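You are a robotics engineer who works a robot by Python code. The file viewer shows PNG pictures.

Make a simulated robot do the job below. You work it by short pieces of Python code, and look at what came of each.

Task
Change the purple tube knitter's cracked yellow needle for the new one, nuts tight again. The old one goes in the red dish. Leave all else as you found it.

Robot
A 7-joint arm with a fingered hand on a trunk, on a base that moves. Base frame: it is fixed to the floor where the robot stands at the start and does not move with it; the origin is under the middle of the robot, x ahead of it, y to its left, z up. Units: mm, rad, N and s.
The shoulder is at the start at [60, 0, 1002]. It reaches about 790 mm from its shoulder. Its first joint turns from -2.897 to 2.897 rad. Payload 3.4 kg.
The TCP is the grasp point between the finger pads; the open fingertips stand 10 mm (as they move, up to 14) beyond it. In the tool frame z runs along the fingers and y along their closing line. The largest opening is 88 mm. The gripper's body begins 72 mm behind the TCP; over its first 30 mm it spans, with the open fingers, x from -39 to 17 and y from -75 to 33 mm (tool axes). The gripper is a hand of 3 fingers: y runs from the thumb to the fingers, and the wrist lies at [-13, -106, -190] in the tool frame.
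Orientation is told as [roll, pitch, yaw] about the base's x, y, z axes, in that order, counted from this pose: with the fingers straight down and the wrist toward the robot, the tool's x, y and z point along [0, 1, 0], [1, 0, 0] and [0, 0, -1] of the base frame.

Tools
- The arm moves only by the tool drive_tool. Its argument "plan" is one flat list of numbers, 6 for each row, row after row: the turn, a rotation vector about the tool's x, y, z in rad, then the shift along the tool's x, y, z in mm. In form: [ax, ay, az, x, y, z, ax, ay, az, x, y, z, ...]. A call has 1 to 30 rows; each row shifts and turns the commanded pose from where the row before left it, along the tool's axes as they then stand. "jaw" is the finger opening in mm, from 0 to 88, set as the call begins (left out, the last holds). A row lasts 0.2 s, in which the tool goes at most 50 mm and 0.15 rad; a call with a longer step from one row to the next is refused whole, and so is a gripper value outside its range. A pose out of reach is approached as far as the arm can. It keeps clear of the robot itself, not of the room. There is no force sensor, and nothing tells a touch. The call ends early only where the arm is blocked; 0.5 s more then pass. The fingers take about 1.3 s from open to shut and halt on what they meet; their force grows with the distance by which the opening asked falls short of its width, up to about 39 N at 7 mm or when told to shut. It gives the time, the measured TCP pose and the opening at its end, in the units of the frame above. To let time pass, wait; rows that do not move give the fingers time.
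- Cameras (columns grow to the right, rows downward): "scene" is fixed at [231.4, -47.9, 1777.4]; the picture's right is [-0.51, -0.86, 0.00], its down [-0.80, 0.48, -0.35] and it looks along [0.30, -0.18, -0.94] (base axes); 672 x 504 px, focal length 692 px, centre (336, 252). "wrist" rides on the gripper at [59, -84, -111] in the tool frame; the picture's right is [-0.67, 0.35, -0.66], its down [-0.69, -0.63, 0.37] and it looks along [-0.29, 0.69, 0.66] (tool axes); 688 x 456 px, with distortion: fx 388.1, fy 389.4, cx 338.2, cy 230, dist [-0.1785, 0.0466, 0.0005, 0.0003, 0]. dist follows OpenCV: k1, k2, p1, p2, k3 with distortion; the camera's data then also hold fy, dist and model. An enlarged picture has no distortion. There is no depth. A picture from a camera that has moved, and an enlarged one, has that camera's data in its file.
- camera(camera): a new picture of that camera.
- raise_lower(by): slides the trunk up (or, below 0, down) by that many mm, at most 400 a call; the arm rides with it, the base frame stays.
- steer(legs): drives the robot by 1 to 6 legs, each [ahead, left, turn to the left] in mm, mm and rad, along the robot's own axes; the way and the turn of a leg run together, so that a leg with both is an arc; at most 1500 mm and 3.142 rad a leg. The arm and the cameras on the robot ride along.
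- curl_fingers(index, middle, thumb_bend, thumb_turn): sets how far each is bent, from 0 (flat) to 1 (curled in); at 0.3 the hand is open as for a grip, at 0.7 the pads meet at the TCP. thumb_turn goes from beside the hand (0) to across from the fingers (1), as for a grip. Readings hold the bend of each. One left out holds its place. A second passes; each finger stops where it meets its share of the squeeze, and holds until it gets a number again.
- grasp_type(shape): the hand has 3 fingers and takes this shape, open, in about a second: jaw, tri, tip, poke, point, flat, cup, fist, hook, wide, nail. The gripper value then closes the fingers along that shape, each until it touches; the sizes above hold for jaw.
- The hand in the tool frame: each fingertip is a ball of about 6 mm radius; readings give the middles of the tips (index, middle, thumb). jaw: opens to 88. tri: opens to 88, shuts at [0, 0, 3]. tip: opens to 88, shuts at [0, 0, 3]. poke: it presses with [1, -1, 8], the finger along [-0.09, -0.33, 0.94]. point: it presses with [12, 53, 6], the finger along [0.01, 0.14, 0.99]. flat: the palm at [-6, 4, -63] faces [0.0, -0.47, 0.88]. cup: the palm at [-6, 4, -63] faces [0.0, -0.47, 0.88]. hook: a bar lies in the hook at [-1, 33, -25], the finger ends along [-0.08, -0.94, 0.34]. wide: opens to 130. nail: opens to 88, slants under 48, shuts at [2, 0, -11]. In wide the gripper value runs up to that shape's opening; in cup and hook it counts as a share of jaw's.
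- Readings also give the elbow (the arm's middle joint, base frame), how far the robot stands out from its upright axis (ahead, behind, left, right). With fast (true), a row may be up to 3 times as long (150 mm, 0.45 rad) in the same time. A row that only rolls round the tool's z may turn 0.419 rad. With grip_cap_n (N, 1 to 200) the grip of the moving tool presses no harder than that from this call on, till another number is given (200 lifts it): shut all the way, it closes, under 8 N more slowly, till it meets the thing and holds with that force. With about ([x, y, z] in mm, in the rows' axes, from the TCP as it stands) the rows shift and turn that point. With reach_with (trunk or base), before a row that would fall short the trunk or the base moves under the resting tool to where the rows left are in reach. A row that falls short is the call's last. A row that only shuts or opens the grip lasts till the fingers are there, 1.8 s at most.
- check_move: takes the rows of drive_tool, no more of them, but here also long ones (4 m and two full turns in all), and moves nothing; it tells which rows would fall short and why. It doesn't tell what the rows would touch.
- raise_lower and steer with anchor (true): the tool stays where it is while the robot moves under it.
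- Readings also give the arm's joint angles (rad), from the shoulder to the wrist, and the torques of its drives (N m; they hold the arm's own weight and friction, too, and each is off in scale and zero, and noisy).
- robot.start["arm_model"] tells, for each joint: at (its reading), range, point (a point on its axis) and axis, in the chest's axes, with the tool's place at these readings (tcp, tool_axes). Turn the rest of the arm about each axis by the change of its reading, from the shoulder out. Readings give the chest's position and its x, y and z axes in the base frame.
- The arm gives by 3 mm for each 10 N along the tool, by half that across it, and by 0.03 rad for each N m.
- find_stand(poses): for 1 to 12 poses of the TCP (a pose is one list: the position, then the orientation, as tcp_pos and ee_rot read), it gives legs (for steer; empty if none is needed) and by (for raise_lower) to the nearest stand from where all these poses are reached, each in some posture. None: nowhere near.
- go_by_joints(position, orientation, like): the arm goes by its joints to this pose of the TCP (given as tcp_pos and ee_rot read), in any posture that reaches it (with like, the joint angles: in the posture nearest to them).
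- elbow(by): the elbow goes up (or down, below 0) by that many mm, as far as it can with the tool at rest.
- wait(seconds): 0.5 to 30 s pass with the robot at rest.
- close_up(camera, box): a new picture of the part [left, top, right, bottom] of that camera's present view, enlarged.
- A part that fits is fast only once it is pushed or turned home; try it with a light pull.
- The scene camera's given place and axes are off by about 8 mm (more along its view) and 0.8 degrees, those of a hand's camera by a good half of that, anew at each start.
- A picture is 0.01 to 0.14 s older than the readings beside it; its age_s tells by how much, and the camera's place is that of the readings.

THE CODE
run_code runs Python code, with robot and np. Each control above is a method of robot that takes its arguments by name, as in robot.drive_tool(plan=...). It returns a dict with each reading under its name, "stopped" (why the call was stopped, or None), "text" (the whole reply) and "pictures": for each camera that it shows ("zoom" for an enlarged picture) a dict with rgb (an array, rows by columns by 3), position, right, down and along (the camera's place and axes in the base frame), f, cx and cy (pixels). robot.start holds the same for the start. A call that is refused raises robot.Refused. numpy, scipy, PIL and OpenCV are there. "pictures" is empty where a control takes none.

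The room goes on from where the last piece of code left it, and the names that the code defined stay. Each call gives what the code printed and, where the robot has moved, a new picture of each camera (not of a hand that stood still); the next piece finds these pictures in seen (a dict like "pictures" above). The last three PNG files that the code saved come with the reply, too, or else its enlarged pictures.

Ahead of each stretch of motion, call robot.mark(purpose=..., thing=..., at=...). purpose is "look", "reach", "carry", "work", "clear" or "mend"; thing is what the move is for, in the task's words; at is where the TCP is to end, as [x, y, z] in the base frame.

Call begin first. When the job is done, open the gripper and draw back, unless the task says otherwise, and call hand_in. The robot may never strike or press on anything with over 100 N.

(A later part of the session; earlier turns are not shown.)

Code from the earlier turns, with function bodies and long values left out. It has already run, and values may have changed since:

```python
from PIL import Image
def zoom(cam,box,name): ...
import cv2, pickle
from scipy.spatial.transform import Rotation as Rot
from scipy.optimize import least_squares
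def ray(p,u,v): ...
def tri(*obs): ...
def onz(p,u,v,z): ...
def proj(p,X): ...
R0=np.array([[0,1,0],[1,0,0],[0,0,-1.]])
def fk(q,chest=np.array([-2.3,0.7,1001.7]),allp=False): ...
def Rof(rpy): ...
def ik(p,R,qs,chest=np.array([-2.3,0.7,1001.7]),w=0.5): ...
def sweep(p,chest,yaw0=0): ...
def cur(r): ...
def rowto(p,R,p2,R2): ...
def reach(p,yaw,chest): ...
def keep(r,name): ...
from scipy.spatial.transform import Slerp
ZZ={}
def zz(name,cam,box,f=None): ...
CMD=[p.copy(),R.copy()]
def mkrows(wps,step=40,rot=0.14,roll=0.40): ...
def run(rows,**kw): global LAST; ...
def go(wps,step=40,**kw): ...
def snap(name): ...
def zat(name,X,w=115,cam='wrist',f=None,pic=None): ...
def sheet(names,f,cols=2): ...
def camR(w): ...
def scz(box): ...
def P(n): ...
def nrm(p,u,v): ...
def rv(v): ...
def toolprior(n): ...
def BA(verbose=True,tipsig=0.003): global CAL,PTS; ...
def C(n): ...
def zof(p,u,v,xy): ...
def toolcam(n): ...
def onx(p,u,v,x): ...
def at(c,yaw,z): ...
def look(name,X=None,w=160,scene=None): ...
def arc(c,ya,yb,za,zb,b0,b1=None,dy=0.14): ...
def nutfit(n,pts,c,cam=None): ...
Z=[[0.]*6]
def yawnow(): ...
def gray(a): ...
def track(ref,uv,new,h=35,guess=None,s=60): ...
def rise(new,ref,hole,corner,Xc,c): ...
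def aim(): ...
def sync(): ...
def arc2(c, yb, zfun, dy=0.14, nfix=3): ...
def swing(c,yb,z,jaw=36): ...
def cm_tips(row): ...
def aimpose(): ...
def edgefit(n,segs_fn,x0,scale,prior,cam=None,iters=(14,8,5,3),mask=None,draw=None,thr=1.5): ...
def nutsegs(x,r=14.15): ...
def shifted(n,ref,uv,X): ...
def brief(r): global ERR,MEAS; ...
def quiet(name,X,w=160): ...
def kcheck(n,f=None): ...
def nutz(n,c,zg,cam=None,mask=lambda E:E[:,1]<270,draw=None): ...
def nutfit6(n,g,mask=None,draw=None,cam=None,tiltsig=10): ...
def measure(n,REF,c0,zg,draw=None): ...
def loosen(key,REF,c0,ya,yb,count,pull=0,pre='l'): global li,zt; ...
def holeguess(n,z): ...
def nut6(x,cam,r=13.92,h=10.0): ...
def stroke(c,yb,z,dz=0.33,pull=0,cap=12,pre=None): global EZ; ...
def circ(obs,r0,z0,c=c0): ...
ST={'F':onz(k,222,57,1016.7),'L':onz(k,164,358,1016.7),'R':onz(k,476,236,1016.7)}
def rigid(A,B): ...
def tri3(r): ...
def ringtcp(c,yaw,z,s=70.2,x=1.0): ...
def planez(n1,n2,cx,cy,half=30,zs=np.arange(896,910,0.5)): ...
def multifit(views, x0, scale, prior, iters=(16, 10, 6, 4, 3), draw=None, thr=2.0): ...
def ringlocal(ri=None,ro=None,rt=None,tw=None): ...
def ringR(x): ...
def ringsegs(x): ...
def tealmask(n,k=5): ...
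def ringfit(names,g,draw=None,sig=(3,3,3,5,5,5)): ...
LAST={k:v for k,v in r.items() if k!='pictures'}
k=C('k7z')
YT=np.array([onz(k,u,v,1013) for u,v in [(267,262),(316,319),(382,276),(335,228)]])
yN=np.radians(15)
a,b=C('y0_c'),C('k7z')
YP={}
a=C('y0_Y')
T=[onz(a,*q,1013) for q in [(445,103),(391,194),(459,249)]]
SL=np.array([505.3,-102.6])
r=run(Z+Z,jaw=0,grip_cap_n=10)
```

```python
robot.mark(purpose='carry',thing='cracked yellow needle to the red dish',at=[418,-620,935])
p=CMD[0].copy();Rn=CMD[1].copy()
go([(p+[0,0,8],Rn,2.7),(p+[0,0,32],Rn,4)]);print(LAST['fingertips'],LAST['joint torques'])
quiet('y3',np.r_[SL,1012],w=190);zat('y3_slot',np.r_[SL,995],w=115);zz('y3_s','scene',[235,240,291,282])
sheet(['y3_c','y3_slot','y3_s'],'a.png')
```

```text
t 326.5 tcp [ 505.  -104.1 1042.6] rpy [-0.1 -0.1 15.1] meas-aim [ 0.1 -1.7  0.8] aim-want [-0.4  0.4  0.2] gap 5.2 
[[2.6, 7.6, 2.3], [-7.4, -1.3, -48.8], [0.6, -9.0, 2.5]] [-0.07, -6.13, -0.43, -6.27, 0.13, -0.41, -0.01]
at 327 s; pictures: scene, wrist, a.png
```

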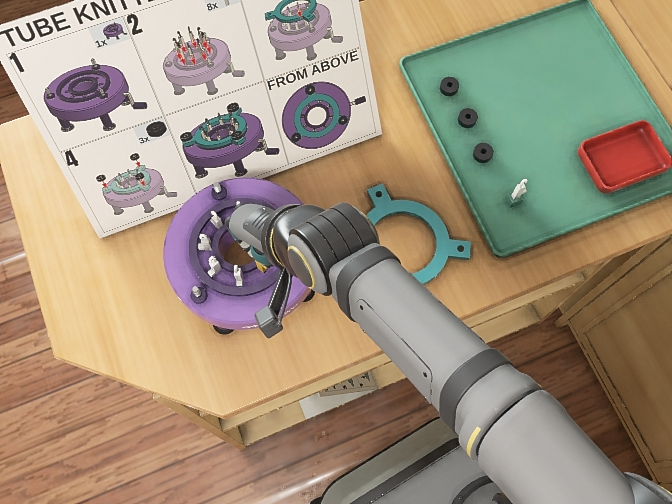

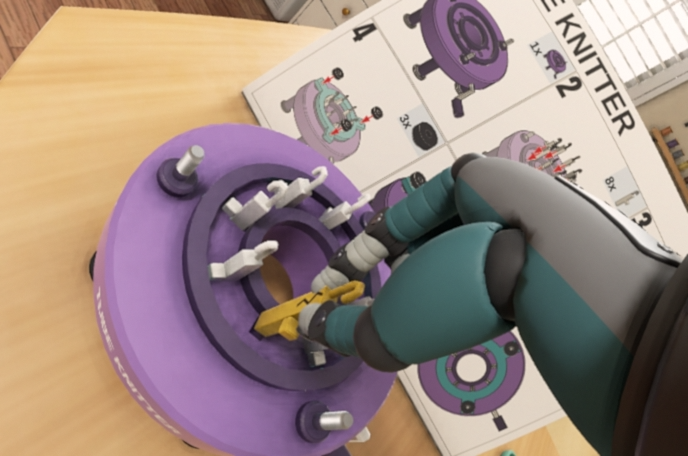

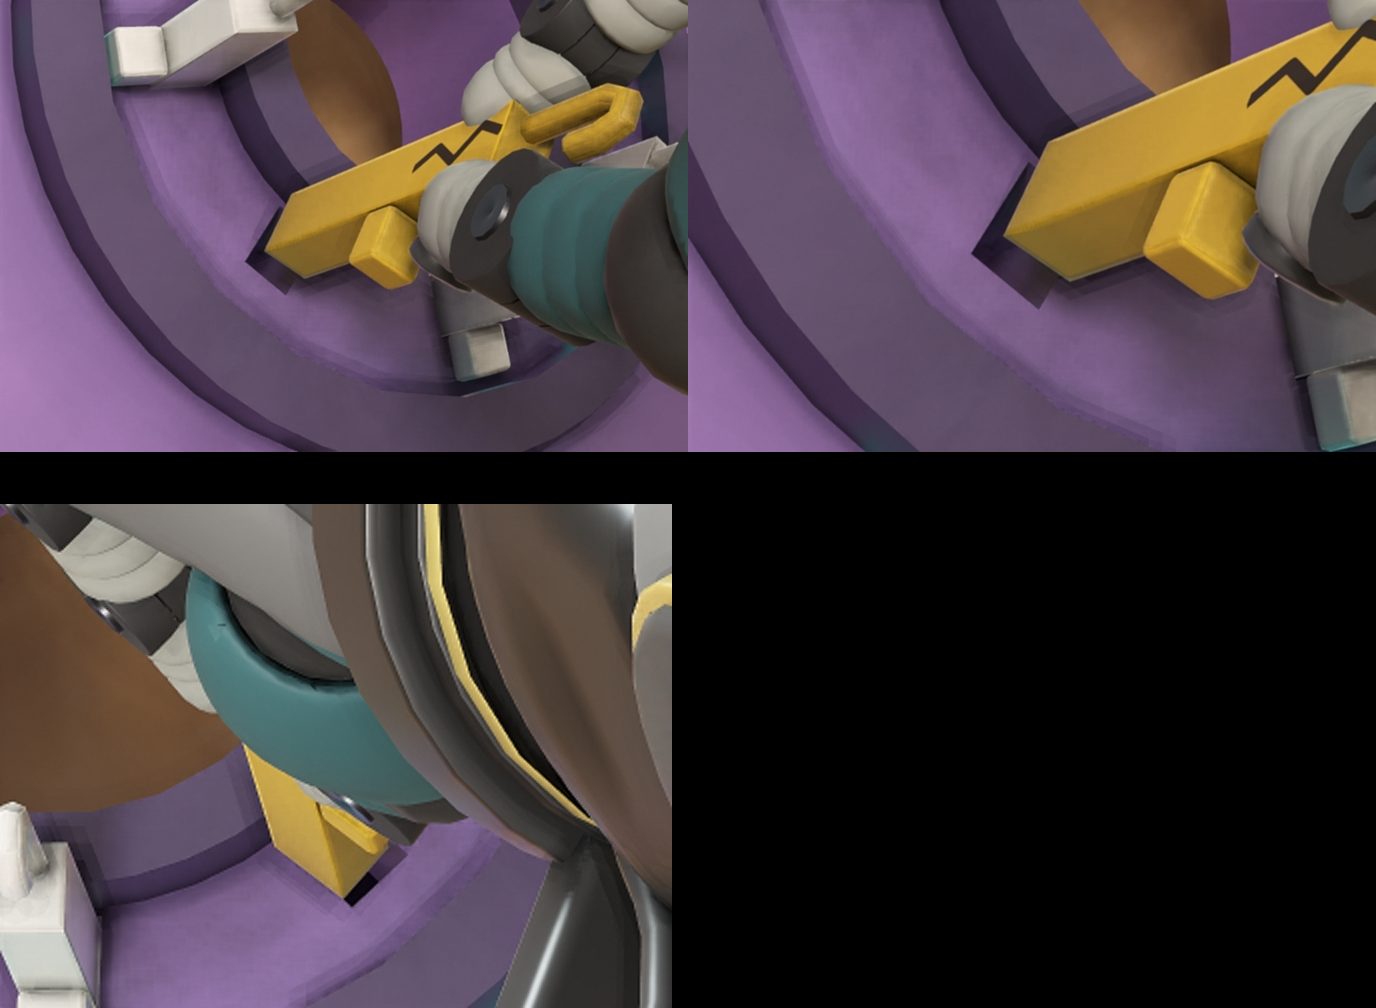

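```python
a=C('y3_slot');SC=[onz(a,*q,989.1) for q in [(341,163),(284,254),(351,309)]];print('slot',SC,(SC[0]+SC[2])/2,np.linalg.norm(SC[0]-SC[1]),np.linalg.norm(SC[1]-SC[2]))
b=C('y3_s');print('slot scene',onz(b,353,403,989.1),onz(b,406,349,989.1))
def nR(x): return rv([x[4]/57.3,x[5]/57.3,0])@rv([0,0,x[3]/57.3])
ND=dict(d=4.5,w=3.55,L=48.,bl=7.,bw=3.1,b0=19.1,b1=24.)
def npts(N=None):
    N=N or ND;d,w,L=N['d'],N['w'],N['L'];e=d+N['bl'];bw=N['bw']
    # +X toward the butt; -Y is the side the hand camera sees
    return dict(til=[-d,-w,0],tol=[d,-w,0],tor=[d,w,0],tir=[-d,w,0],fil=[-d,-w,-L],fol=[d,-w,-L],fo_r=[d,w,-L],fir=[-d,w,-L],
      btl=[d,-bw,-N['b0']],btr=[d,bw,-N['b0']],bel=[e,-bw,-N['b0']],ber=[e,bw,-N['b0']],bbl=[e,-bw,-N['b1']],bbr=[e,bw,-N['b1']],brl=[d,-bw,-N['b1']])
def nfit(obs,g,free=(),sig=(3,3,3,10,10,10),verbose=True):
    g=np.array(g,float)
    def f(y):
        N=dict(ND);N.update({k:y[6+i] for i,k in enumerate(free)});Pn=npts(N);r=[]
        for n,k,u,v in obs:
            r+=list((proj(n if isinstance(n,dict) else C(n),y[:3]+nR(y)@Pn[k])[0]-[u,v])/2)
        return np.r_[r,(y[:6]-g)/np.array(sig)]
    s=least_squares(f,np.r_[g,[ND[k] for k in free]]);sd=np.sqrt(np.diag(np.linalg.inv(s.jac.T@s.jac)))
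    if verbose:print('fit',s.x,'sd',sd,'res',(2*np.linalg.norm(s.fun[:-6].reshape(-1,2),axis=1)).round(1))
    return s.x
obs=[('y3_slot','fil',361,142),('y3_slot','fol',317,235),('y3_slot','fo_r',383,281),('y3_c','til',514,98),('y3_slot','btl',522,162),('y3_slot','bel',486,241),('y3_slot','ber',551,290),('y3_slot','bbl',456,255),('y3_slot','bbr',522,300),('y3_slot','brl',488,175),('y3_s','fol',346,396),('y3_s','fil',276,343)]
x=nfit(obs,[505.3,-103,1044,195,0,0],free=('L','bl','bw','b0','b1'),sig=(1,1,0.5,3,5,5))
p,R=toolprior('y3');print(R.T@(x[:3]-p),'foot',x[:3]+nR(x)@[0,0,-x[6]])
```

```text
slot [array([508.84, -98.5 , 989.1 ]), array([ 499.56, -101.02,  989.1 ]), array([ 501.56, -108.38,  989.1 ])] [ 505.2  -103.44  989.1 ] 9.618284895815115 7.622107185490971
slot scene [ 500.22 -100.19  989.1 ] [ 502.53 -107.53  989.1 ]
fit [ 504.71 -102.37 1043.88  201.15    1.16    1.59   46.19    6.76    3.14   19.36   23.17] sd [0.46 0.21 0.44 0.55 0.32 0.71 0.73 0.13 0.07 0.37 0.39] res [3.4 2.6 1.9 2.3 1.6 2.2 1.2 1.7 2.1 2.4 5.4 6.5]
[ 1.75  0.2  -1.25] foot [ 503.43 -101.44  997.72]
at 327 s; pictures: none, as the robot has not moved
```

```python
zz('dish','scene',[560,105,672,205]);k=C('dish')
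yd=np.radians(-9.5);Rd0=Rof([0,0,yd]);ax=Rd0[:,1]
def Rlean(deg): return rv(-ax*np.radians(deg))@Rd0
Rd=Rlean(42);print('tool z',Rd[:,2])
DC=np.array([418.5,-619.]);along=Rd0[:,0]
foot=np.r_[DC,913]-along*28;pd=foot-Rd[:,2]*45;print(pd)
p=CMD[0].copy()
w=[(p+[0,0,20],Rn,12),(p+[-5,-12,42],np.radians(12),25),([470,-300,1085],Rlean(8),45),([435,-480,1055],Rlean(24),45),(pd+[2,15,55],Rlean(38),40),(pd+[0,0,18],Rd,20)]
rows,_,_=mkrows(w);print(len(rows),robot.check_move(plan=[float(x) for r_ in rows for x in r_])['text'])
Image.fromarray(k['rgb']).save('a.png')
```

```text
tool z [-0.11 -0.66 -0.74]
[ 418.85 -616.92  946.44]
20 every row is in reach
fingertips at the last pose, as now bent (base frame): [[426.0, -618.0, 960.0], [422.0, -590.0, 1006.0], [410.0, -616.0, 962.0]]
at 327 s; pictures: scene, wrist, a.png
```

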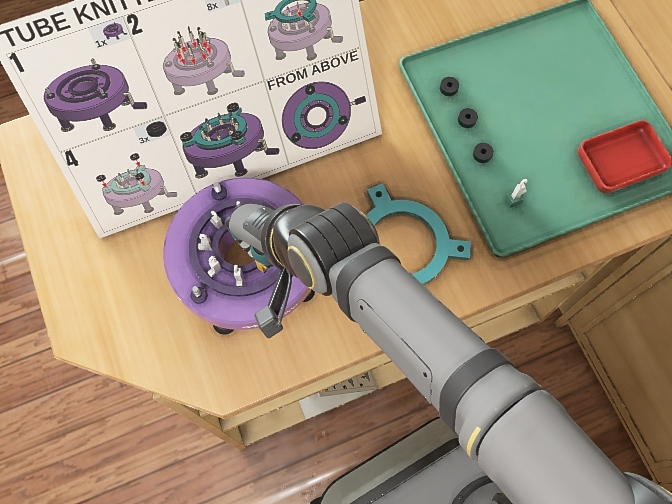

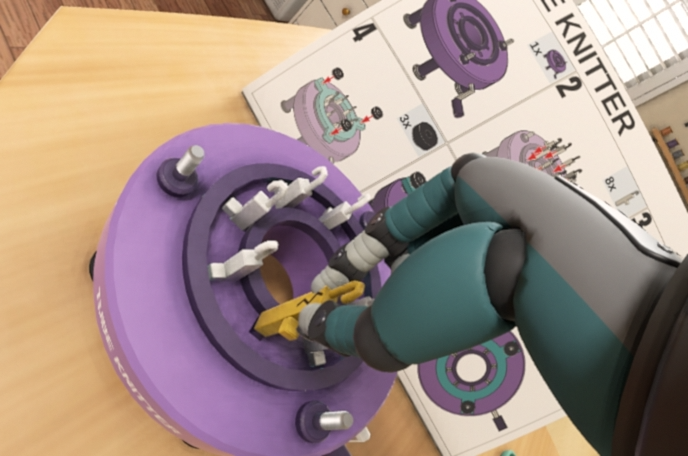

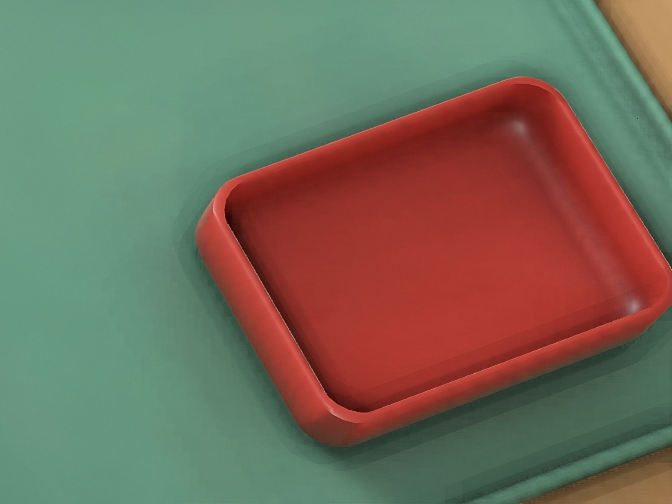

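```python
print(tri((C('dish'),548,83),(C('p4_dish'),367,84)),tri((C('dish'),218,193),(C('p4_dish'),272,212)))
run(rows);print(LAST['joint angles'])
quiet('d0',np.r_[DC,915],w=330);zz('d0_s','scene',[560,105,672,205]);sheet(['d0_c','d0_s'],'a.png')
```

```text
(array([ 446.49, -684.02,  920.63]), [0.7, 0.7]) (array([ 464.37, -578.85,  925.75]), [0.4, 0.4])
t 331.8 tcp [ 419.3 -616.1  964.2] rpy [-41.9   0.1  -9.5] meas-aim [0.6 0.9 0.1] aim-want [-0.2 -0.  -0.4] gap 4.6 
[0.782, 0.323, -0.098, 1.95, -0.084, -0.061, -0.864]
at 332 s; pictures: scene, wrist, a.png
```

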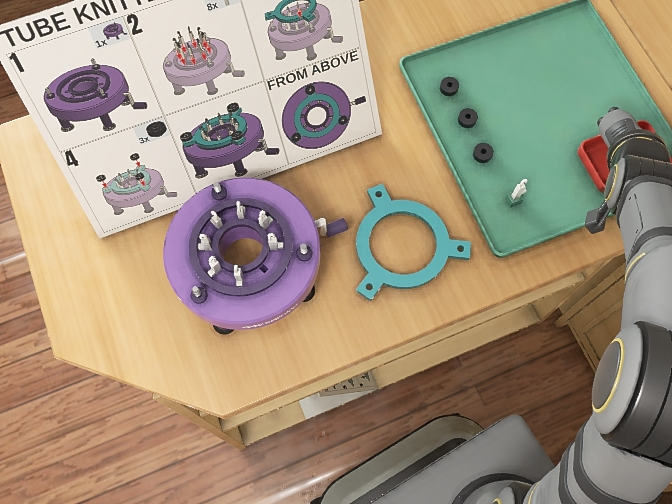

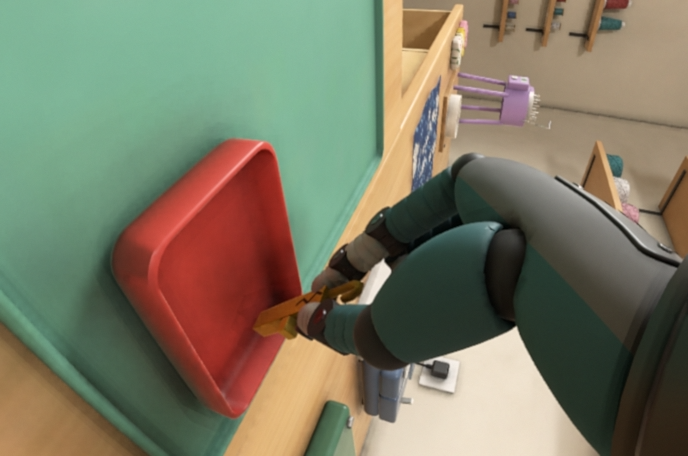

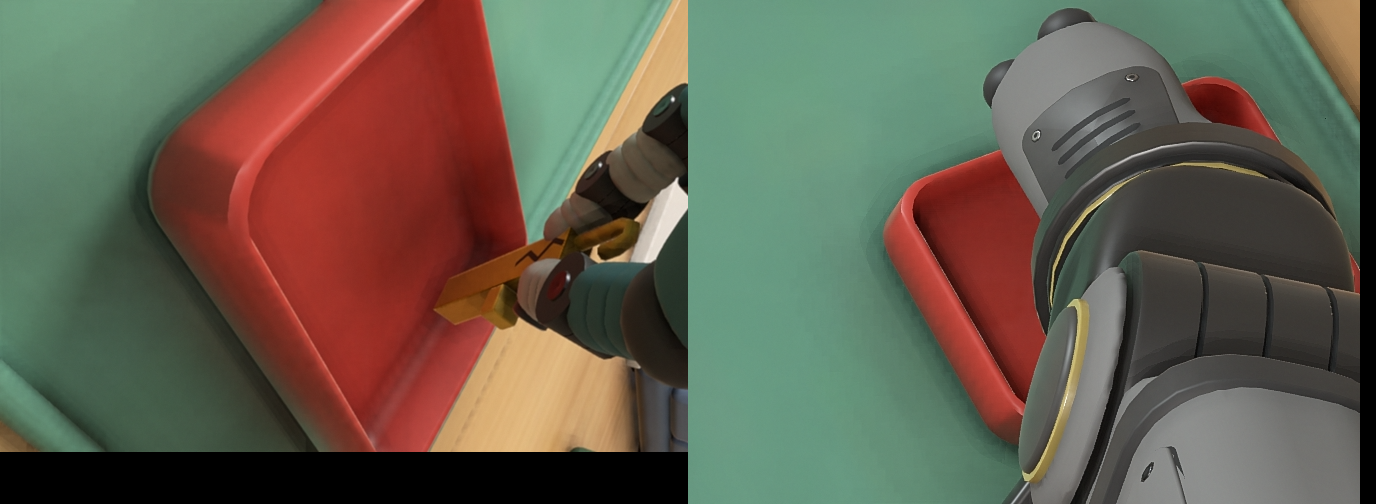

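```python
go([(pd+[0,0,4],Rd,7),(pd+[0,0,-2],Rd,3)]);print(LAST['joint torques'])
robot.mark(purpose='clear',thing='cracked yellow needle in the red dish',at=[422,-600,1000])
rows,_,_=mkrows([(pd+[0,3,18],Rd,20),(pd+[3,15,55],Rlean(32),40)]);run(Z+Z+rows,jaw=22)
quiet('d1',np.r_[DC,915],w=330);sheet(['d1_c'],'a.png',1)
NN=np.array([446.3,-454.4]);yH=np.radians(81)
w=[([430,-560,1025],rv(-ax*np.radians(14))@Rof([0,0,np.radians(20)]),40),([442,-490,1020],np.radians(62),40),(np.r_[NN,1005]+[0,-6,0],yH,30),(np.r_[NN,985],yH,10)]
rows,_,_=mkrows(w);print(len(rows),robot.check_move(plan=[float(x) for r_ in rows for x in r_])['text'])
```

```text
t 332.9 tcp [ 418.9 -615.2  946.2] rpy [-41.9   0.2  -9.5] meas-aim [0.1 1.6 1.6] aim-want [0.  0.1 0.2] gap 4.9 
[0.03, -11.09, -0.6, -5.14, 0.04, -0.51, -0.03]
t 335.8 tcp [ 424.1 -603.4 1002.3] rpy [-32.   -0.   -9.6] meas-aim [ 1.9 -1.1  0.4] aim-want [ 0.3 -0.4  0.4] gap 20.0 
17 every row is in reach
fingertips at the last pose, as now bent (base frame): [[449.0, -438.0, 981.0], [453.0, -458.0, 1025.0], [444.0, -472.0, 982.0]]
at 336 s; pictures: scene, wrist, a.png
```

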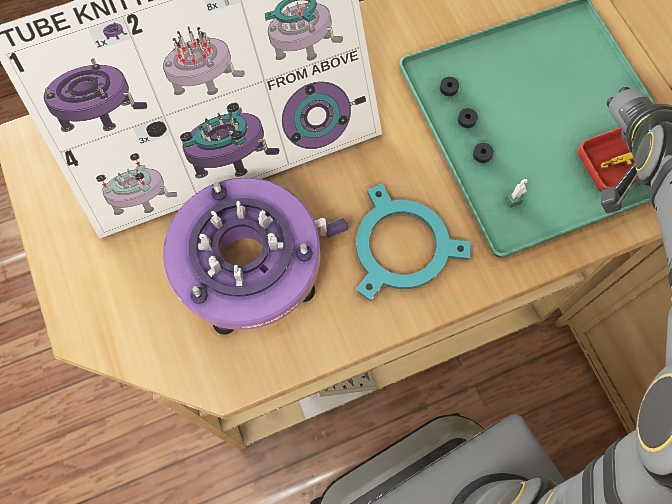

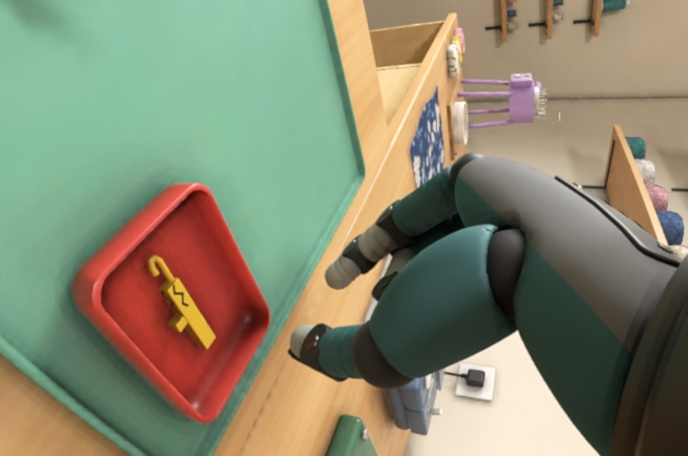

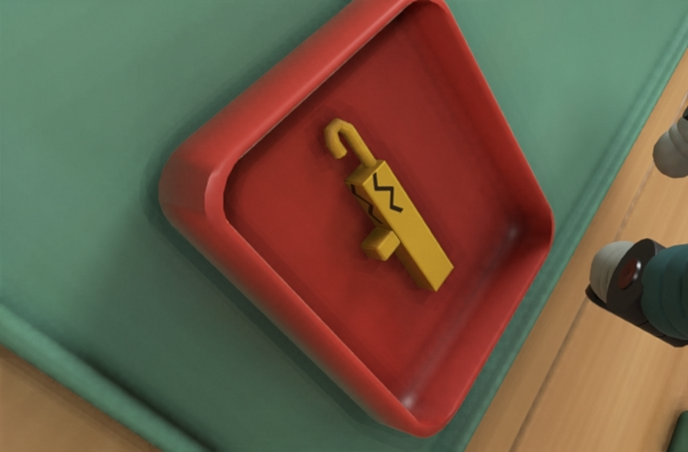

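```python
zz('k8z','scene',[235,240,291,282]);zat('d1_Y',[418,-615,912],w=130)
robot.mark(purpose='reach',thing='new needle',at=[446,-454,949])
run(rows,jaw=19);print(LAST['joint angles'],LAST['fingertips'])
quiet('n0',np.r_[NN,945],w=170);zz('n0_s','scene',[490,168,546,210])
sheet(['k8z','d1_Y','n0_c','n0_s'],'a.png')
```

```text
t 339.7 tcp [ 447.3 -454.2  985.6] rpy [-0.1 -0.2 81. ] meas-aim [0.3 0.5 0.8] aim-want [ 0.7 -0.2 -0.2] gap 17.0 
[1.297, 0.887, 0.906, 1.136, -0.058, 1.628, -1.937] [[0.2, 15.2, 4.2], [-7.0, -2.3, -40.1], [0.5, -16.2, 2.9]]
at 340 s; pictures: scene, wrist, a.png
```

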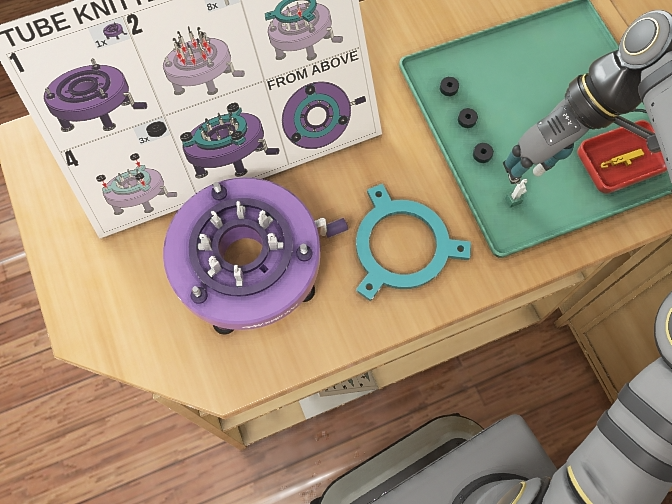

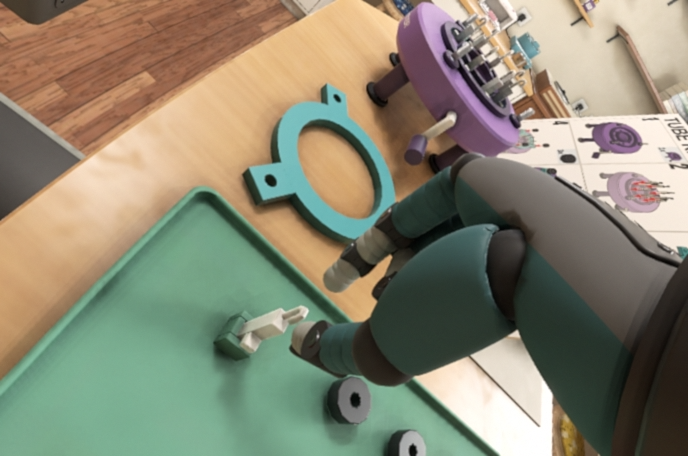

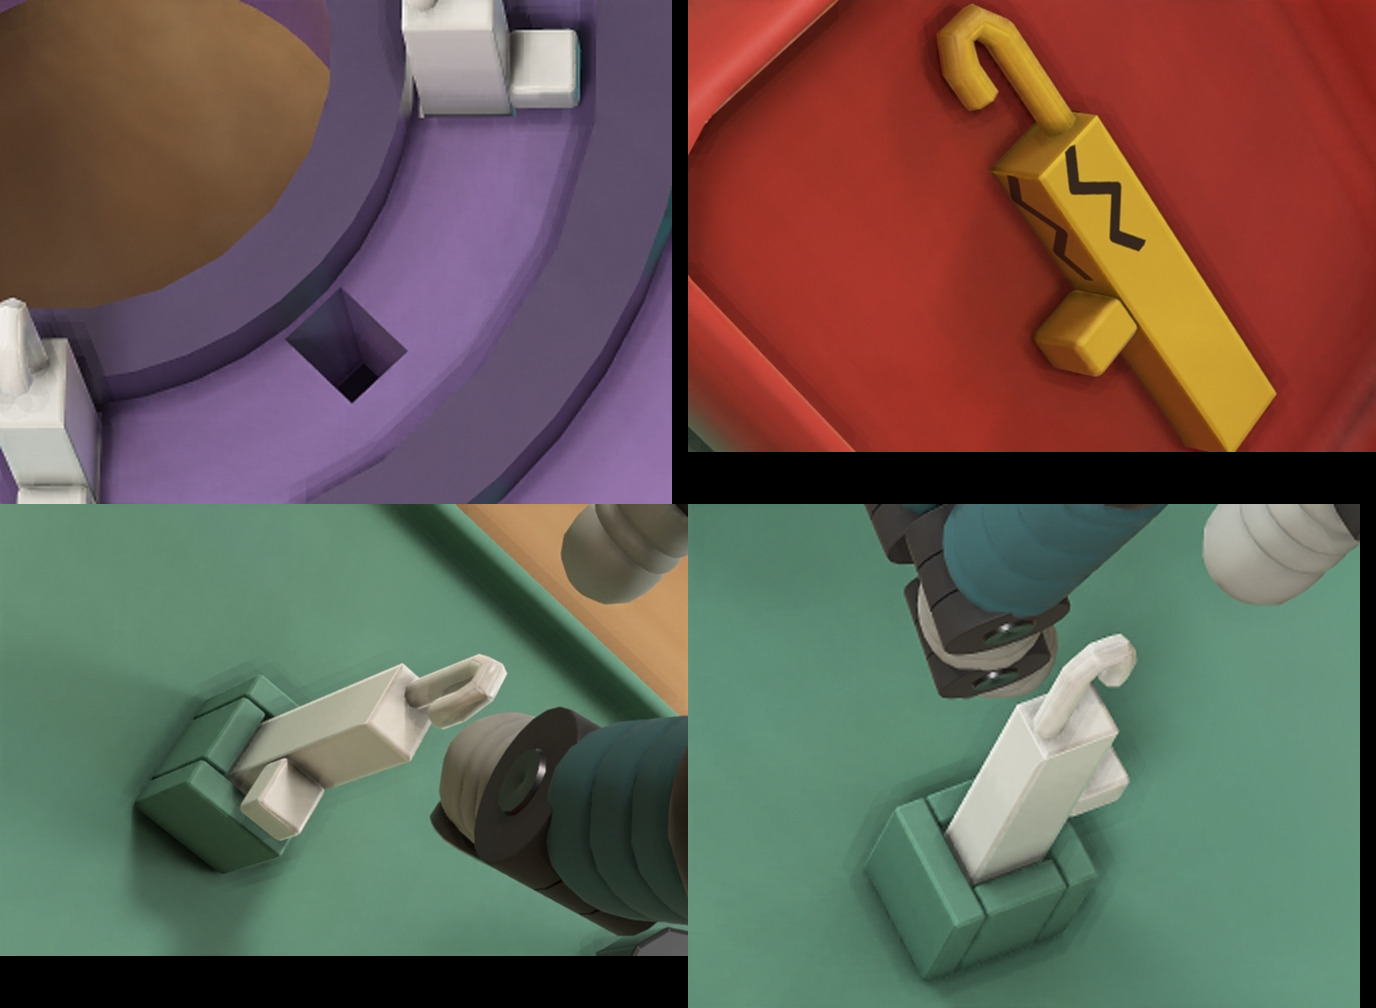

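```python
a=C('d1_Y');q=[onz(a,*uv,914.5) for uv in [(406,115),(355,179),(588,394),(541,452)]];print('yellow lying: d',np.linalg.norm(q[0]-q[1]),np.linalg.norm(q[2]-q[3]),'L',np.linalg.norm(q[0]-q[2]),np.linalg.norm(q[1]-q[3]))
ND.update(L=46.3,bl=6.8,bw=3.1,b0=19.3,b1=23.5,w=3.5)
o_w=[('n0_c','til',403,160),('n0_c','tol',365,221),('n0_c','tor',411,256),('n0_c','btl',283,254),('n0_c','bel',254,296),('n0_c','ber',300,328),('n0_c','bbl',242,305),('n0_c','bbr',287,335)]
o_s=[('n0_s','tir',328,202),('n0_s','til',358,255),('n0_s','tol',430,227),('n0_s','tor',402,180)]
x=nfit(o_w,[446.3,-454.4,952.5,261,0,0],sig=(3,3,0.5,10,3,3))
x2=nfit(o_s,[446.3,-454.4,952.5,261,0,0],sig=(3,3,0.5,10,1,1))
p,R=toolprior('n0');print(R.T@(x[:3]-p),R.T@(x2[:3]-p))
k=C('k8z');SS=np.array([onz(k,*uv,989.1) for uv in [(286,339),(352,403),(407,350),(341,288)]]);print(SS,SS.mean(0),np.linalg.norm(SS[0]-SS[1]),np.linalg.norm(SS[1]-SS[2]),np.degrees(np.arctan2(*(SS[1]+SS[2]-SS[0]-SS[3])[1::-1])))
print('index,thumb in scene',proj(C('n0_s'),p+np.array(LAST['fingertips'])@R.T))
```

```text
yellow lying: d 8.553285423655332 8.938209952232759 L 47.246935964020466 45.723625326577775
fit [ 446.49 -453.89  952.56  262.85    1.58   -0.73] sd [0.27 0.27 0.49 1.27 0.57 0.74] res [2.7 0.8 0.7 4.3 6.2 2.4 0.8 6. ]
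fit [ 446.36 -453.86  952.47  260.52    0.35    0.39] sd [0.17 0.28 0.5  1.17 0.95 0.97] res [0.8 1.4 2.4 4. ]
[ 0.87  0.06 33.08] [ 1.01  0.07 33.17]
[[ 509.64  -97.65  989.1 ]
 [ 500.27 -100.11  989.1 ]
 [ 502.38 -107.56  989.1 ]
 [ 511.59 -105.02  989.1 ]] [ 505.97 -102.58  989.1 ] 9.682211995027098 7.752792015353877 -164.9105896134242
index,thumb in scene [[ 318.31  138.71]
 [ 546.72 -169.78]
 [ 585.2    38.01]]
at 340 s; pictures: none, as the robot has not moved
```

```python
tg=np.array([447.1,-454.2])
go([(np.r_[tg,970],yH,8),(np.r_[tg,956],yH,7),(np.r_[tg,948.6],yH,3.7)])
quiet('n1',np.r_[NN,945],w=150);zz('n1_s','scene',[490,168,546,210]);sheet(['n1_c','n1_s'],'a.png')
Pn=npts();print({k:proj(C('n1_c'),x[:3]+nR(x)@Pn[k])[0].round() for k in ('til','tol','tor','bbl')})
```

```text
t 341.2 tcp [ 447.1 -453.7  948.8] rpy [-0.1 -0.2 81. ] meas-aim [0.1 0.6 0.2] aim-want [-0.1 -0.1  0. ] gap 17.0 
{'til': array([413., 140.]), 'tol': array([375., 222.]), 'tor': array([433., 272.]), 'bbl': array([189., 343.])}
at 341 s; pictures: scene, wrist, a.png
```

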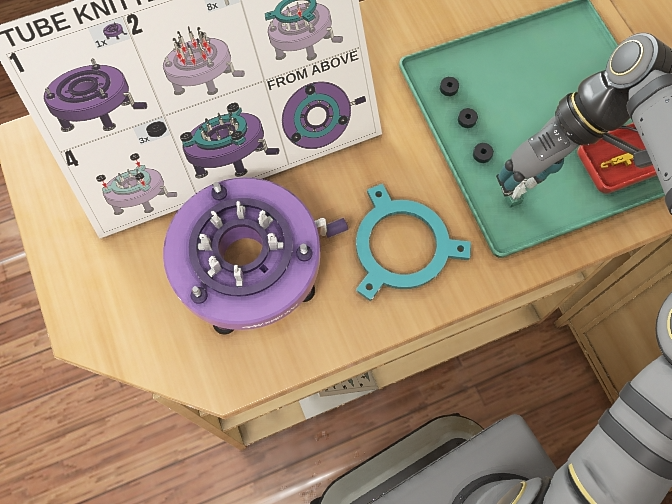

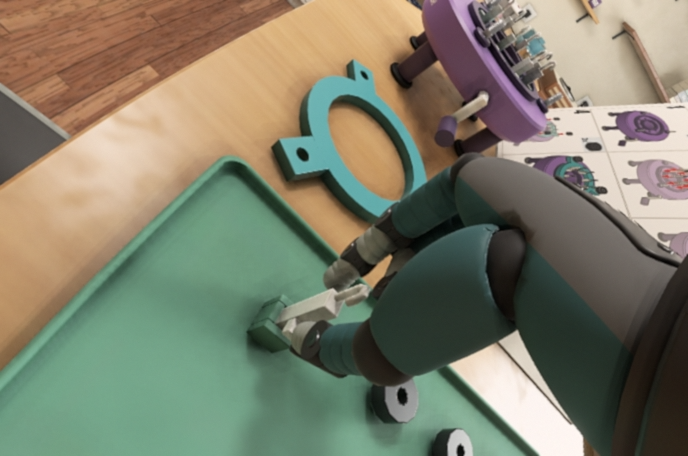

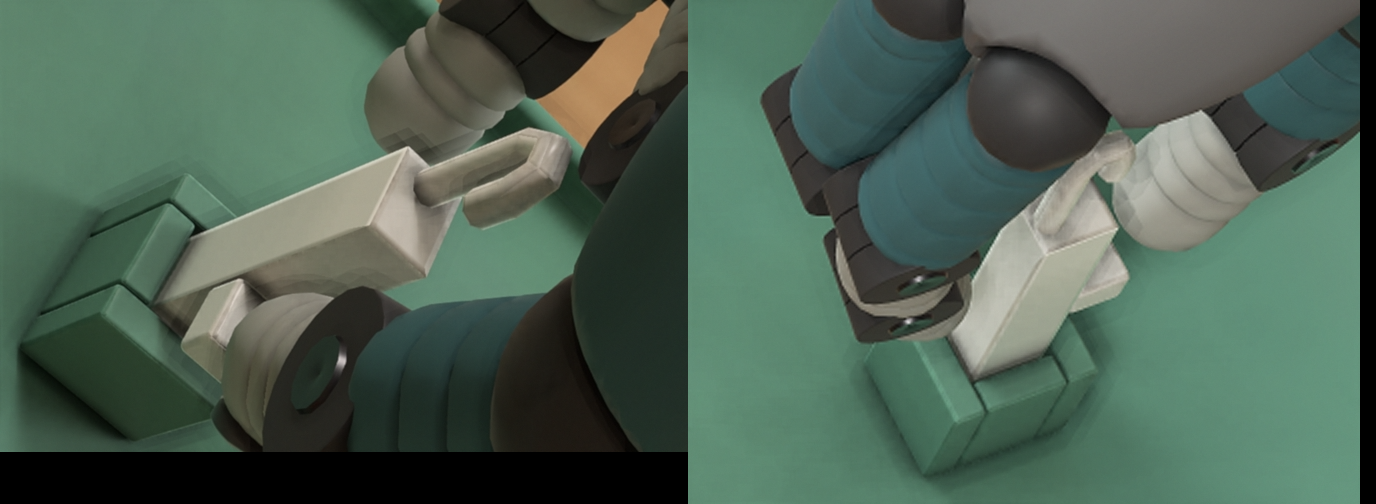

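```python
r=run(Z+Z,jaw=0,grip_cap_n=10);print(LAST['fingertips'])
quiet('n2',np.r_[NN,945],w=150)
robot.mark(purpose='carry',thing='new needle to the empty slot',at=[505,-103,1010])
p=CMD[0].copy();Rn=CMD[1].copy()
go([(p+[0,0,8],Rn,2.7),(p+[0,0,28],Rn,5)]);print(LAST['fingertips'],LAST['joint torques'])
quiet('n3',np.r_[NN,960],w=170);zz('n3_s','scene',[490,160,557,210]);sheet(['n2_c','n3_c','n3_s'],'a.png')
```

```text
t 342.7 tcp [ 448.7 -453.4  948.4] rpy [-0.2 -0.1 80.9] meas-aim [ 2.2  0.4 -0.2] aim-want [-0.5  0.5  0. ] gap 3.1 
[[4.6, 5.9, 4.1], [-6.8, -2.9, -44.9], [0.2, -10.2, 1.9]]
t 344.6 tcp [ 447.8 -454.3  976.8] rpy [-0.1 -0.2 81. ] meas-aim [ 0.8 -0.4 -0.1] aim-want [ 0.5 -0.1  0.3] gap 3.1 
[[6.6, 5.7, 4.1], [-6.8, -2.4, -48.8], [2.7, -9.8, 2.1]] [0.02, -15.17, 3.07, -4.8, 0.3, 0.24, 0.05]
at 345 s; pictures: scene, wrist, a.png
```

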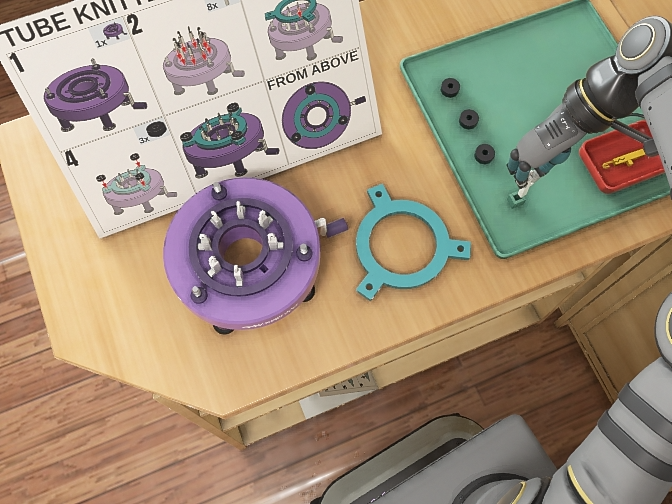

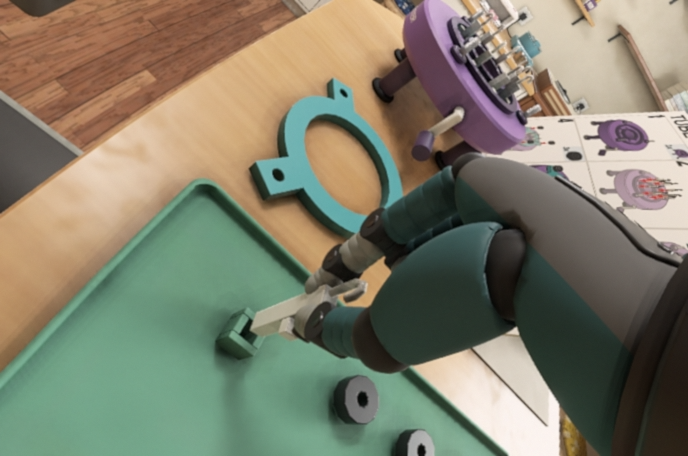

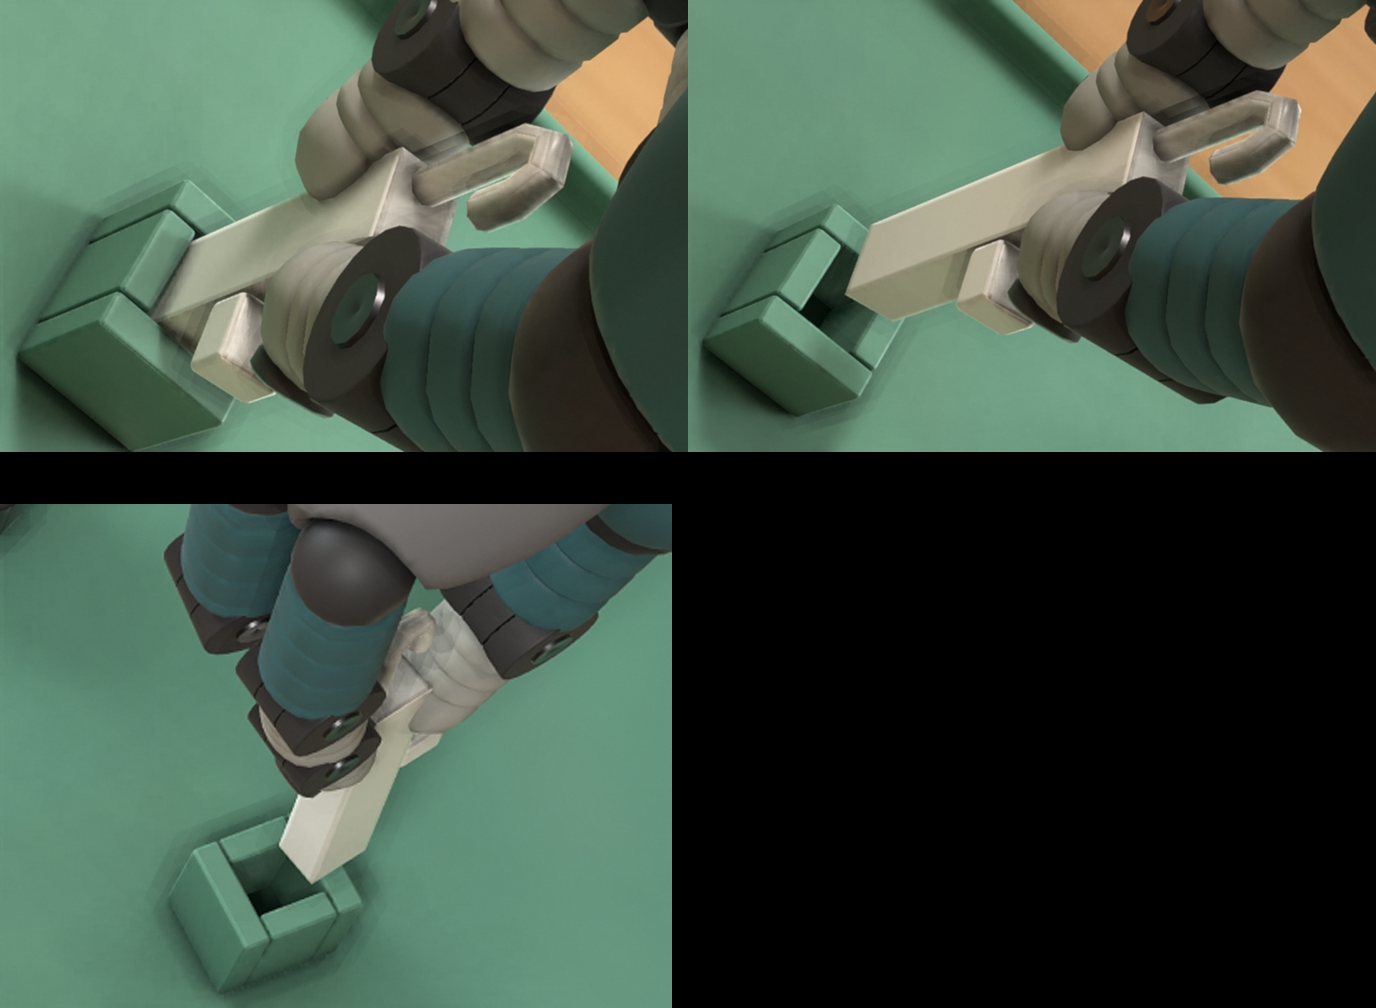

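```python
o_w=[('n3_c','til',455,112),('n3_c','fil',184,224),('n3_c','fol',158,291),('n3_c','fo_r',203,319),('n3_c','bbl',269,297),('n3_c','bbr',315,335),('n3_c','btl',314,240),('n3_c','brl',285,249)]
o_s=[('n3_s','fir',279,342),('n3_s','fil',311,379),('n3_s','fol',365,346),('n3_s','tol',432,185)]
p,R=toolprior('n3')
def intool(x,n):
    p,R=toolprior(n);Rn_=R.T@nR(x);top=R.T@(x[:3]-p);return top.round(2),(top+Rn_@[0,0,-ND['L']]).round(2),np.degrees(np.arctan2(-Rn_[0,0],-Rn_[1,0])).round(1)
xw=nfit(o_w,[446,-455,980,265,0,0],sig=(3,3,1,20,10,10));print(intool(xw,'n3'))
xs=nfit(o_s,[446,-455,980,265,0,0],sig=(3,3,1,20,10,10));print(intool(xs,'n3'))
xb=nfit(o_w+o_s,[446,-455,980,265,0,0],sig=(3,3,1,20,10,10));print(intool(xb,'n3'))
zat('n3_z',p+R@[2,0,8],w=115);sheet(['n3_z'],'a.png',1)
```

```text
fit [ 445.72 -453.42  978.68  271.32   -3.4     4.12] sd [0.48 0.49 0.77 0.82 0.36 0.36] res [2.7 0.7 0.4 1.9 7.8 3.6 3.3 2.9]
(array([ 2.17,  0.53, -1.85]), array([ 5.13, -2.83, 44.23]), np.float64(10.4))
fit [ 443.75 -454.43  979.88  271.66   -2.73    3.21] sd [0.39 0.59 0.98 1.8  0.42 0.45] res [1.  1.  0.2 0.2]
(array([ 3.96, -0.78, -3.06]), array([ 6.27, -3.49, 43.11]), np.float64(10.7))
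fit [ 444.57 -454.37  980.15  272.32   -2.87    3.72] sd [0.16 0.15 0.16 0.69 0.25 0.24] res [3.2 3.6 1.5 1.7 8.9 4.1 5.  3.  4.  2.4 4.1 7.4]
(array([ 3.17, -0.58, -3.32]), array([ 5.87, -3.47, 42.81]), np.float64(11.4))
at 345 s; pictures: a.png
```

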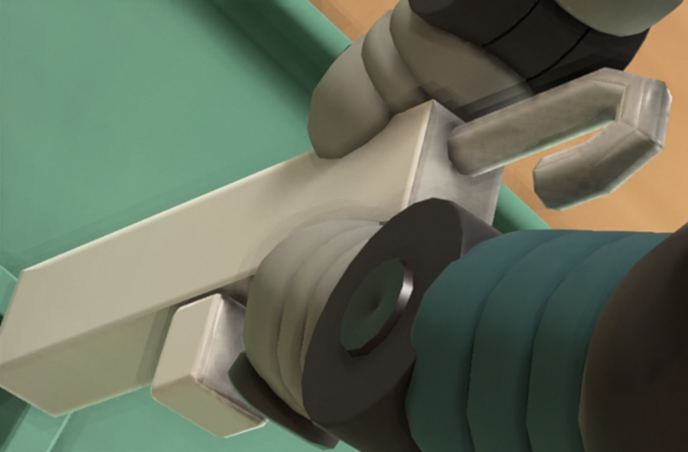

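```python
p,R=toolprior('n3');NT=(R.T@(xb[:3]-p),R.T@nR(xb))
SLOT=np.array([505.5,-102.9,989.1]);SYAW=195.1
def tool_for(foot,yawdeg=None,Rn_=None):
    Rn_=rv([0,0,np.radians(SYAW if yawdeg is None else yawdeg)]) if Rn_ is None else Rn_
    Rt=Rn_@NT[1].T;top=np.array(foot)+Rn_@[0,0,ND['L']];return top-Rt@NT[0],Rt
pe,Re=tool_for(SLOT+[0,0,13]);print(pe,np.degrees(Rot.from_matrix(Re@R0.T).as_euler('xyz')))
p=CMD[0].copy();sl=Slerp([0,1],Rot.from_matrix(np.array([CMD[1],Re])));Ri=lambda s:sl(s).as_matrix()
w=[(p+[0,5,22],Ri(0.03),22),([455,-400,1055],Ri(0.25),35),([485,-220,1088],Ri(0.75),40),(pe+[-3,-20,42],Ri(0.98),35),(pe+[0,0,34],Re,20),(pe+[0,0,10],Re,12),(pe,Re,5)]
rows,_,_=mkrows(w);print(len(rows),robot.check_move(plan=[float(x) for r_ in rows for x in r_])['text'][:60])
run(rows);print(LAST['fingertips'])
def needlelook(n,z=1003):
    d=snap(n);zat(n+'_c',np.r_[SLOT[:2],z+12],w=170,pic=d['w']);zat(n+'_z',SLOT+[0,0,z-997],w=115,pic=d['w']);zz(n+'_s','scene',[235,240,291,282]);sheet([n+'_c',n+'_z',n+'_s'],'a.png')
needlelook('i0')
```

```text
[ 506.51 -106.19 1045.31] [-3.36 -3.58  3.92]
19 every row is in reach
fingertips at the last pose, as now be
t 349.6 tcp [ 507.  -106.8 1046.7] rpy [-3.4 -3.7  4. ] meas-aim [0.  0.  1.2] aim-want [ 0.4 -0.6  0.2] gap 3.2 
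[[6.6, 5.7, 4.1], [-6.8, -2.4, -48.8], [3.6, -9.9, 3.6]]
at 350 s; pictures: scene, wrist, a.png
```

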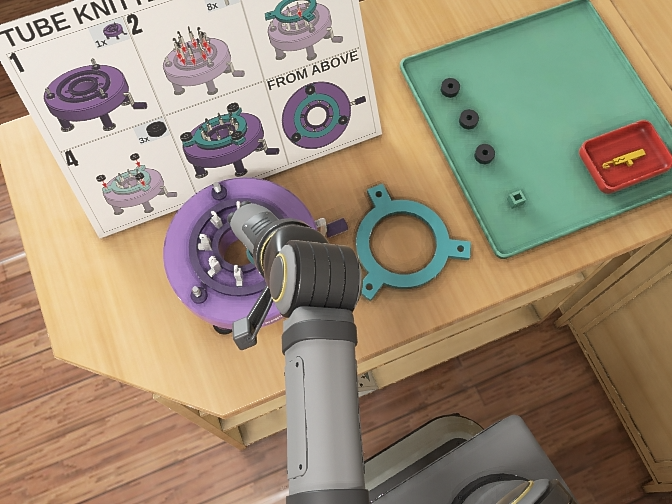

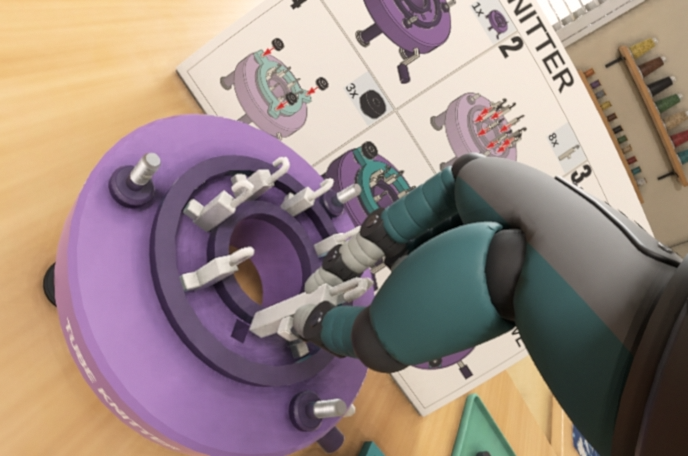

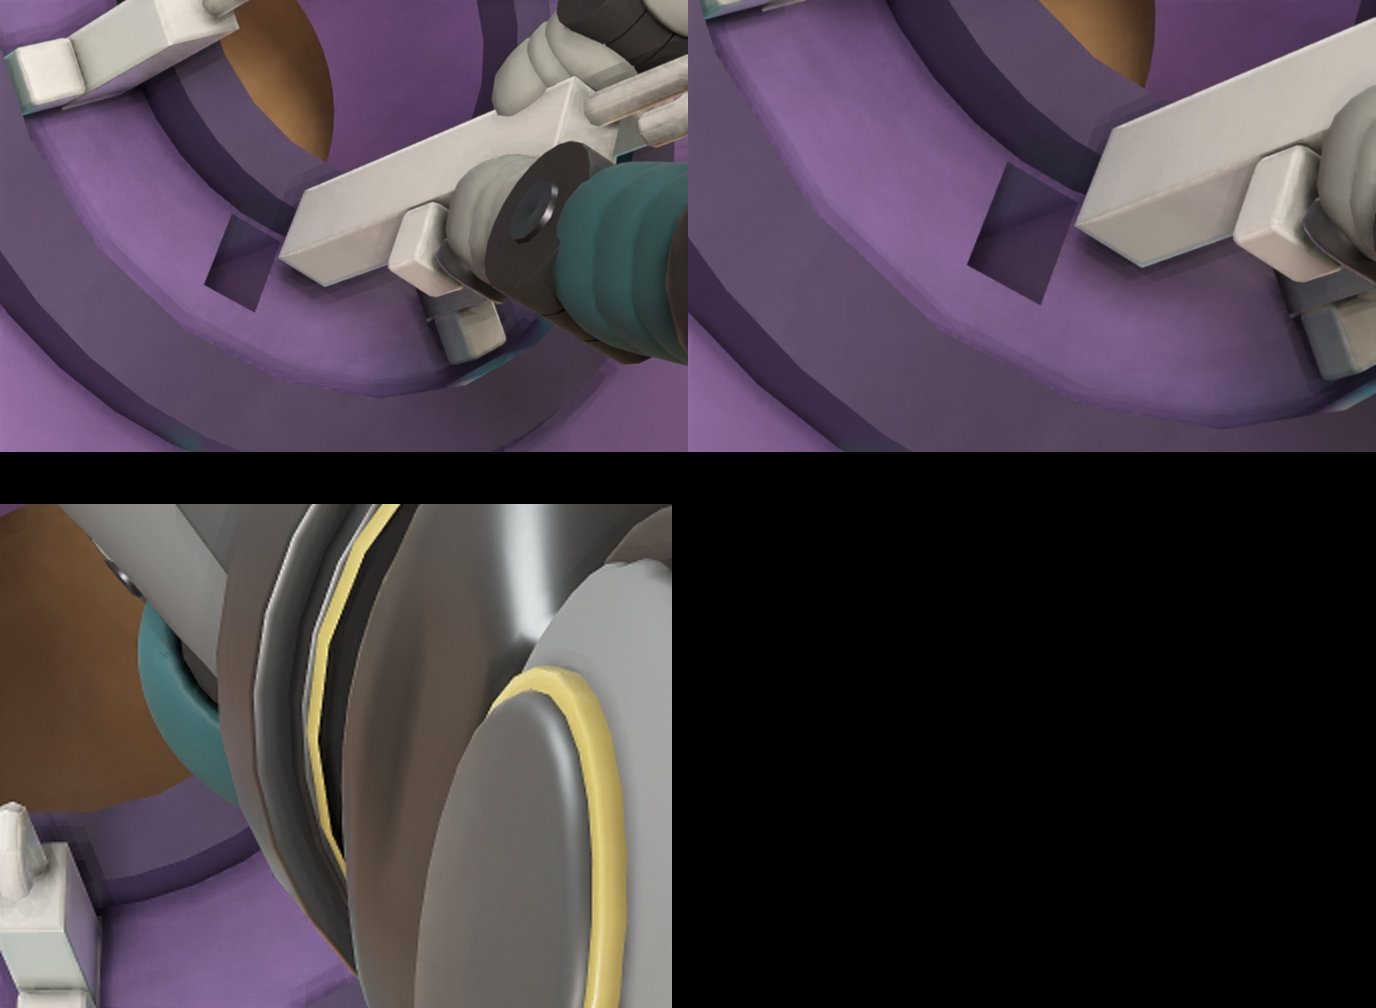

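```python
def slotfit(n,pts):
    a=C(n);loc=np.array([[-4.82,-3.85],[4.82,-3.85],[4.82,3.85],[-4.82,3.85]])
    def f(y):
        Rz=rv([0,0,np.radians(y[2])])[:2,:2];X=np.c_[loc@Rz.T+y[:2],np.full(4,989.1)];U=proj(a,X)
        return np.r_[np.concatenate([U[i]-q for i,q in enumerate(pts) if q is not None]),(y[2]-SYAW)*3]
    s=least_squares(f,[*SLOT[:2],SYAW]);print('slot',s.x,s.fun[:-1].round(1));return s.x
def relate(n,obs,slotpts,sigtop=0.4):
    global NT,SLM,XN
    p,R=toolprior(n);top=p+R@NT[0];Rn_=R@NT[1];yaw=np.degrees(np.arctan2(Rn_[1,0],Rn_[0,0]))%360;zz_=Rn_[:,2]
    XN=nfit(obs,[*top,yaw,-zz_[1]*57.3,zz_[0]*57.3],sig=(sigtop,sigtop,sigtop,4,2,2))
    NT=(R.T@(XN[:3]-p),R.T@nR(XN));print('in tool',intool(XN,n))
    SLM=slotfit(n+'_z',slotpts);foot=XN[:3]+nR(XN)@[0,0,-ND['L']]
    Rz=rv([0,0,np.radians(SLM[2])]);off=Rz.T@(foot-np.r_[SLM[:2],989.1])
    print('foot',foot,'offset (out, side, up)',off,'dyaw',round(XN[3]-SLM[2],1),'tilt',XN[4:6]);return foot
foot=relate('i0',[('i0_z','fil',424,127),('i0_z','fol',388,224),('i0_z','fo_r',454,268),('i0_z','bbl',545,236),('i0_z','bbr',615,283),('i0_z','btl',617,147),('i0_z','brl',580,158),('i0_c','til',575,76)],[(319,162),(279,264),(354,305),None])
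def overlay(n,x,slot=None):
    I=ZZ[n][0]['rgb'].copy();Pn=npts();a=C(n)
    E=[('til','fil'),('tol','fol'),('tor','fo_r'),('fil','fol'),('fol','fo_r'),('til','tol'),('btl','bel'),('bel','ber'),('bel','bbl'),('bbl','bbr'),('bbr','ber'),('brl','bbl'),('brl','btl')]
    for u_,v_ in E:
        A=proj(a,[x[:3]+nR(x)@Pn[u_],x[:3]+nR(x)@Pn[v_]]);cv2.line(I,tuple(int(t) for t in A[0]*16),tuple(int(t) for t in A[1]*16),(255,0,0),1,cv2.LINE_AA,4)
    return I
sheet([overlay('i0_z',XN),overlay('i0_c',XN)],'a.png')
```

```text
fit [ 506.36 -103.84 1050.15  193.69    0.37    1.23] sd [0.24 0.19 0.28 0.6  0.23 0.24] res [1.6 1.  2.1 6.4 3.1 5.2 4.4 4.8]
in tool (array([ 2.8 , -0.16, -3.61]), array([ 5.88, -4.14, 42.41]), np.float64(10.0))
slot [ 505.25 -103.23  195.24] [ 0.8  0.1  0.4  0.4 -1.2 -0.5]
foot [ 505.37 -103.54 1003.86] offset (out, side, up) [-0.03  0.33 14.76] dyaw -1.5 tilt [0.37 1.23]
at 350 s; pictures: a.png
```

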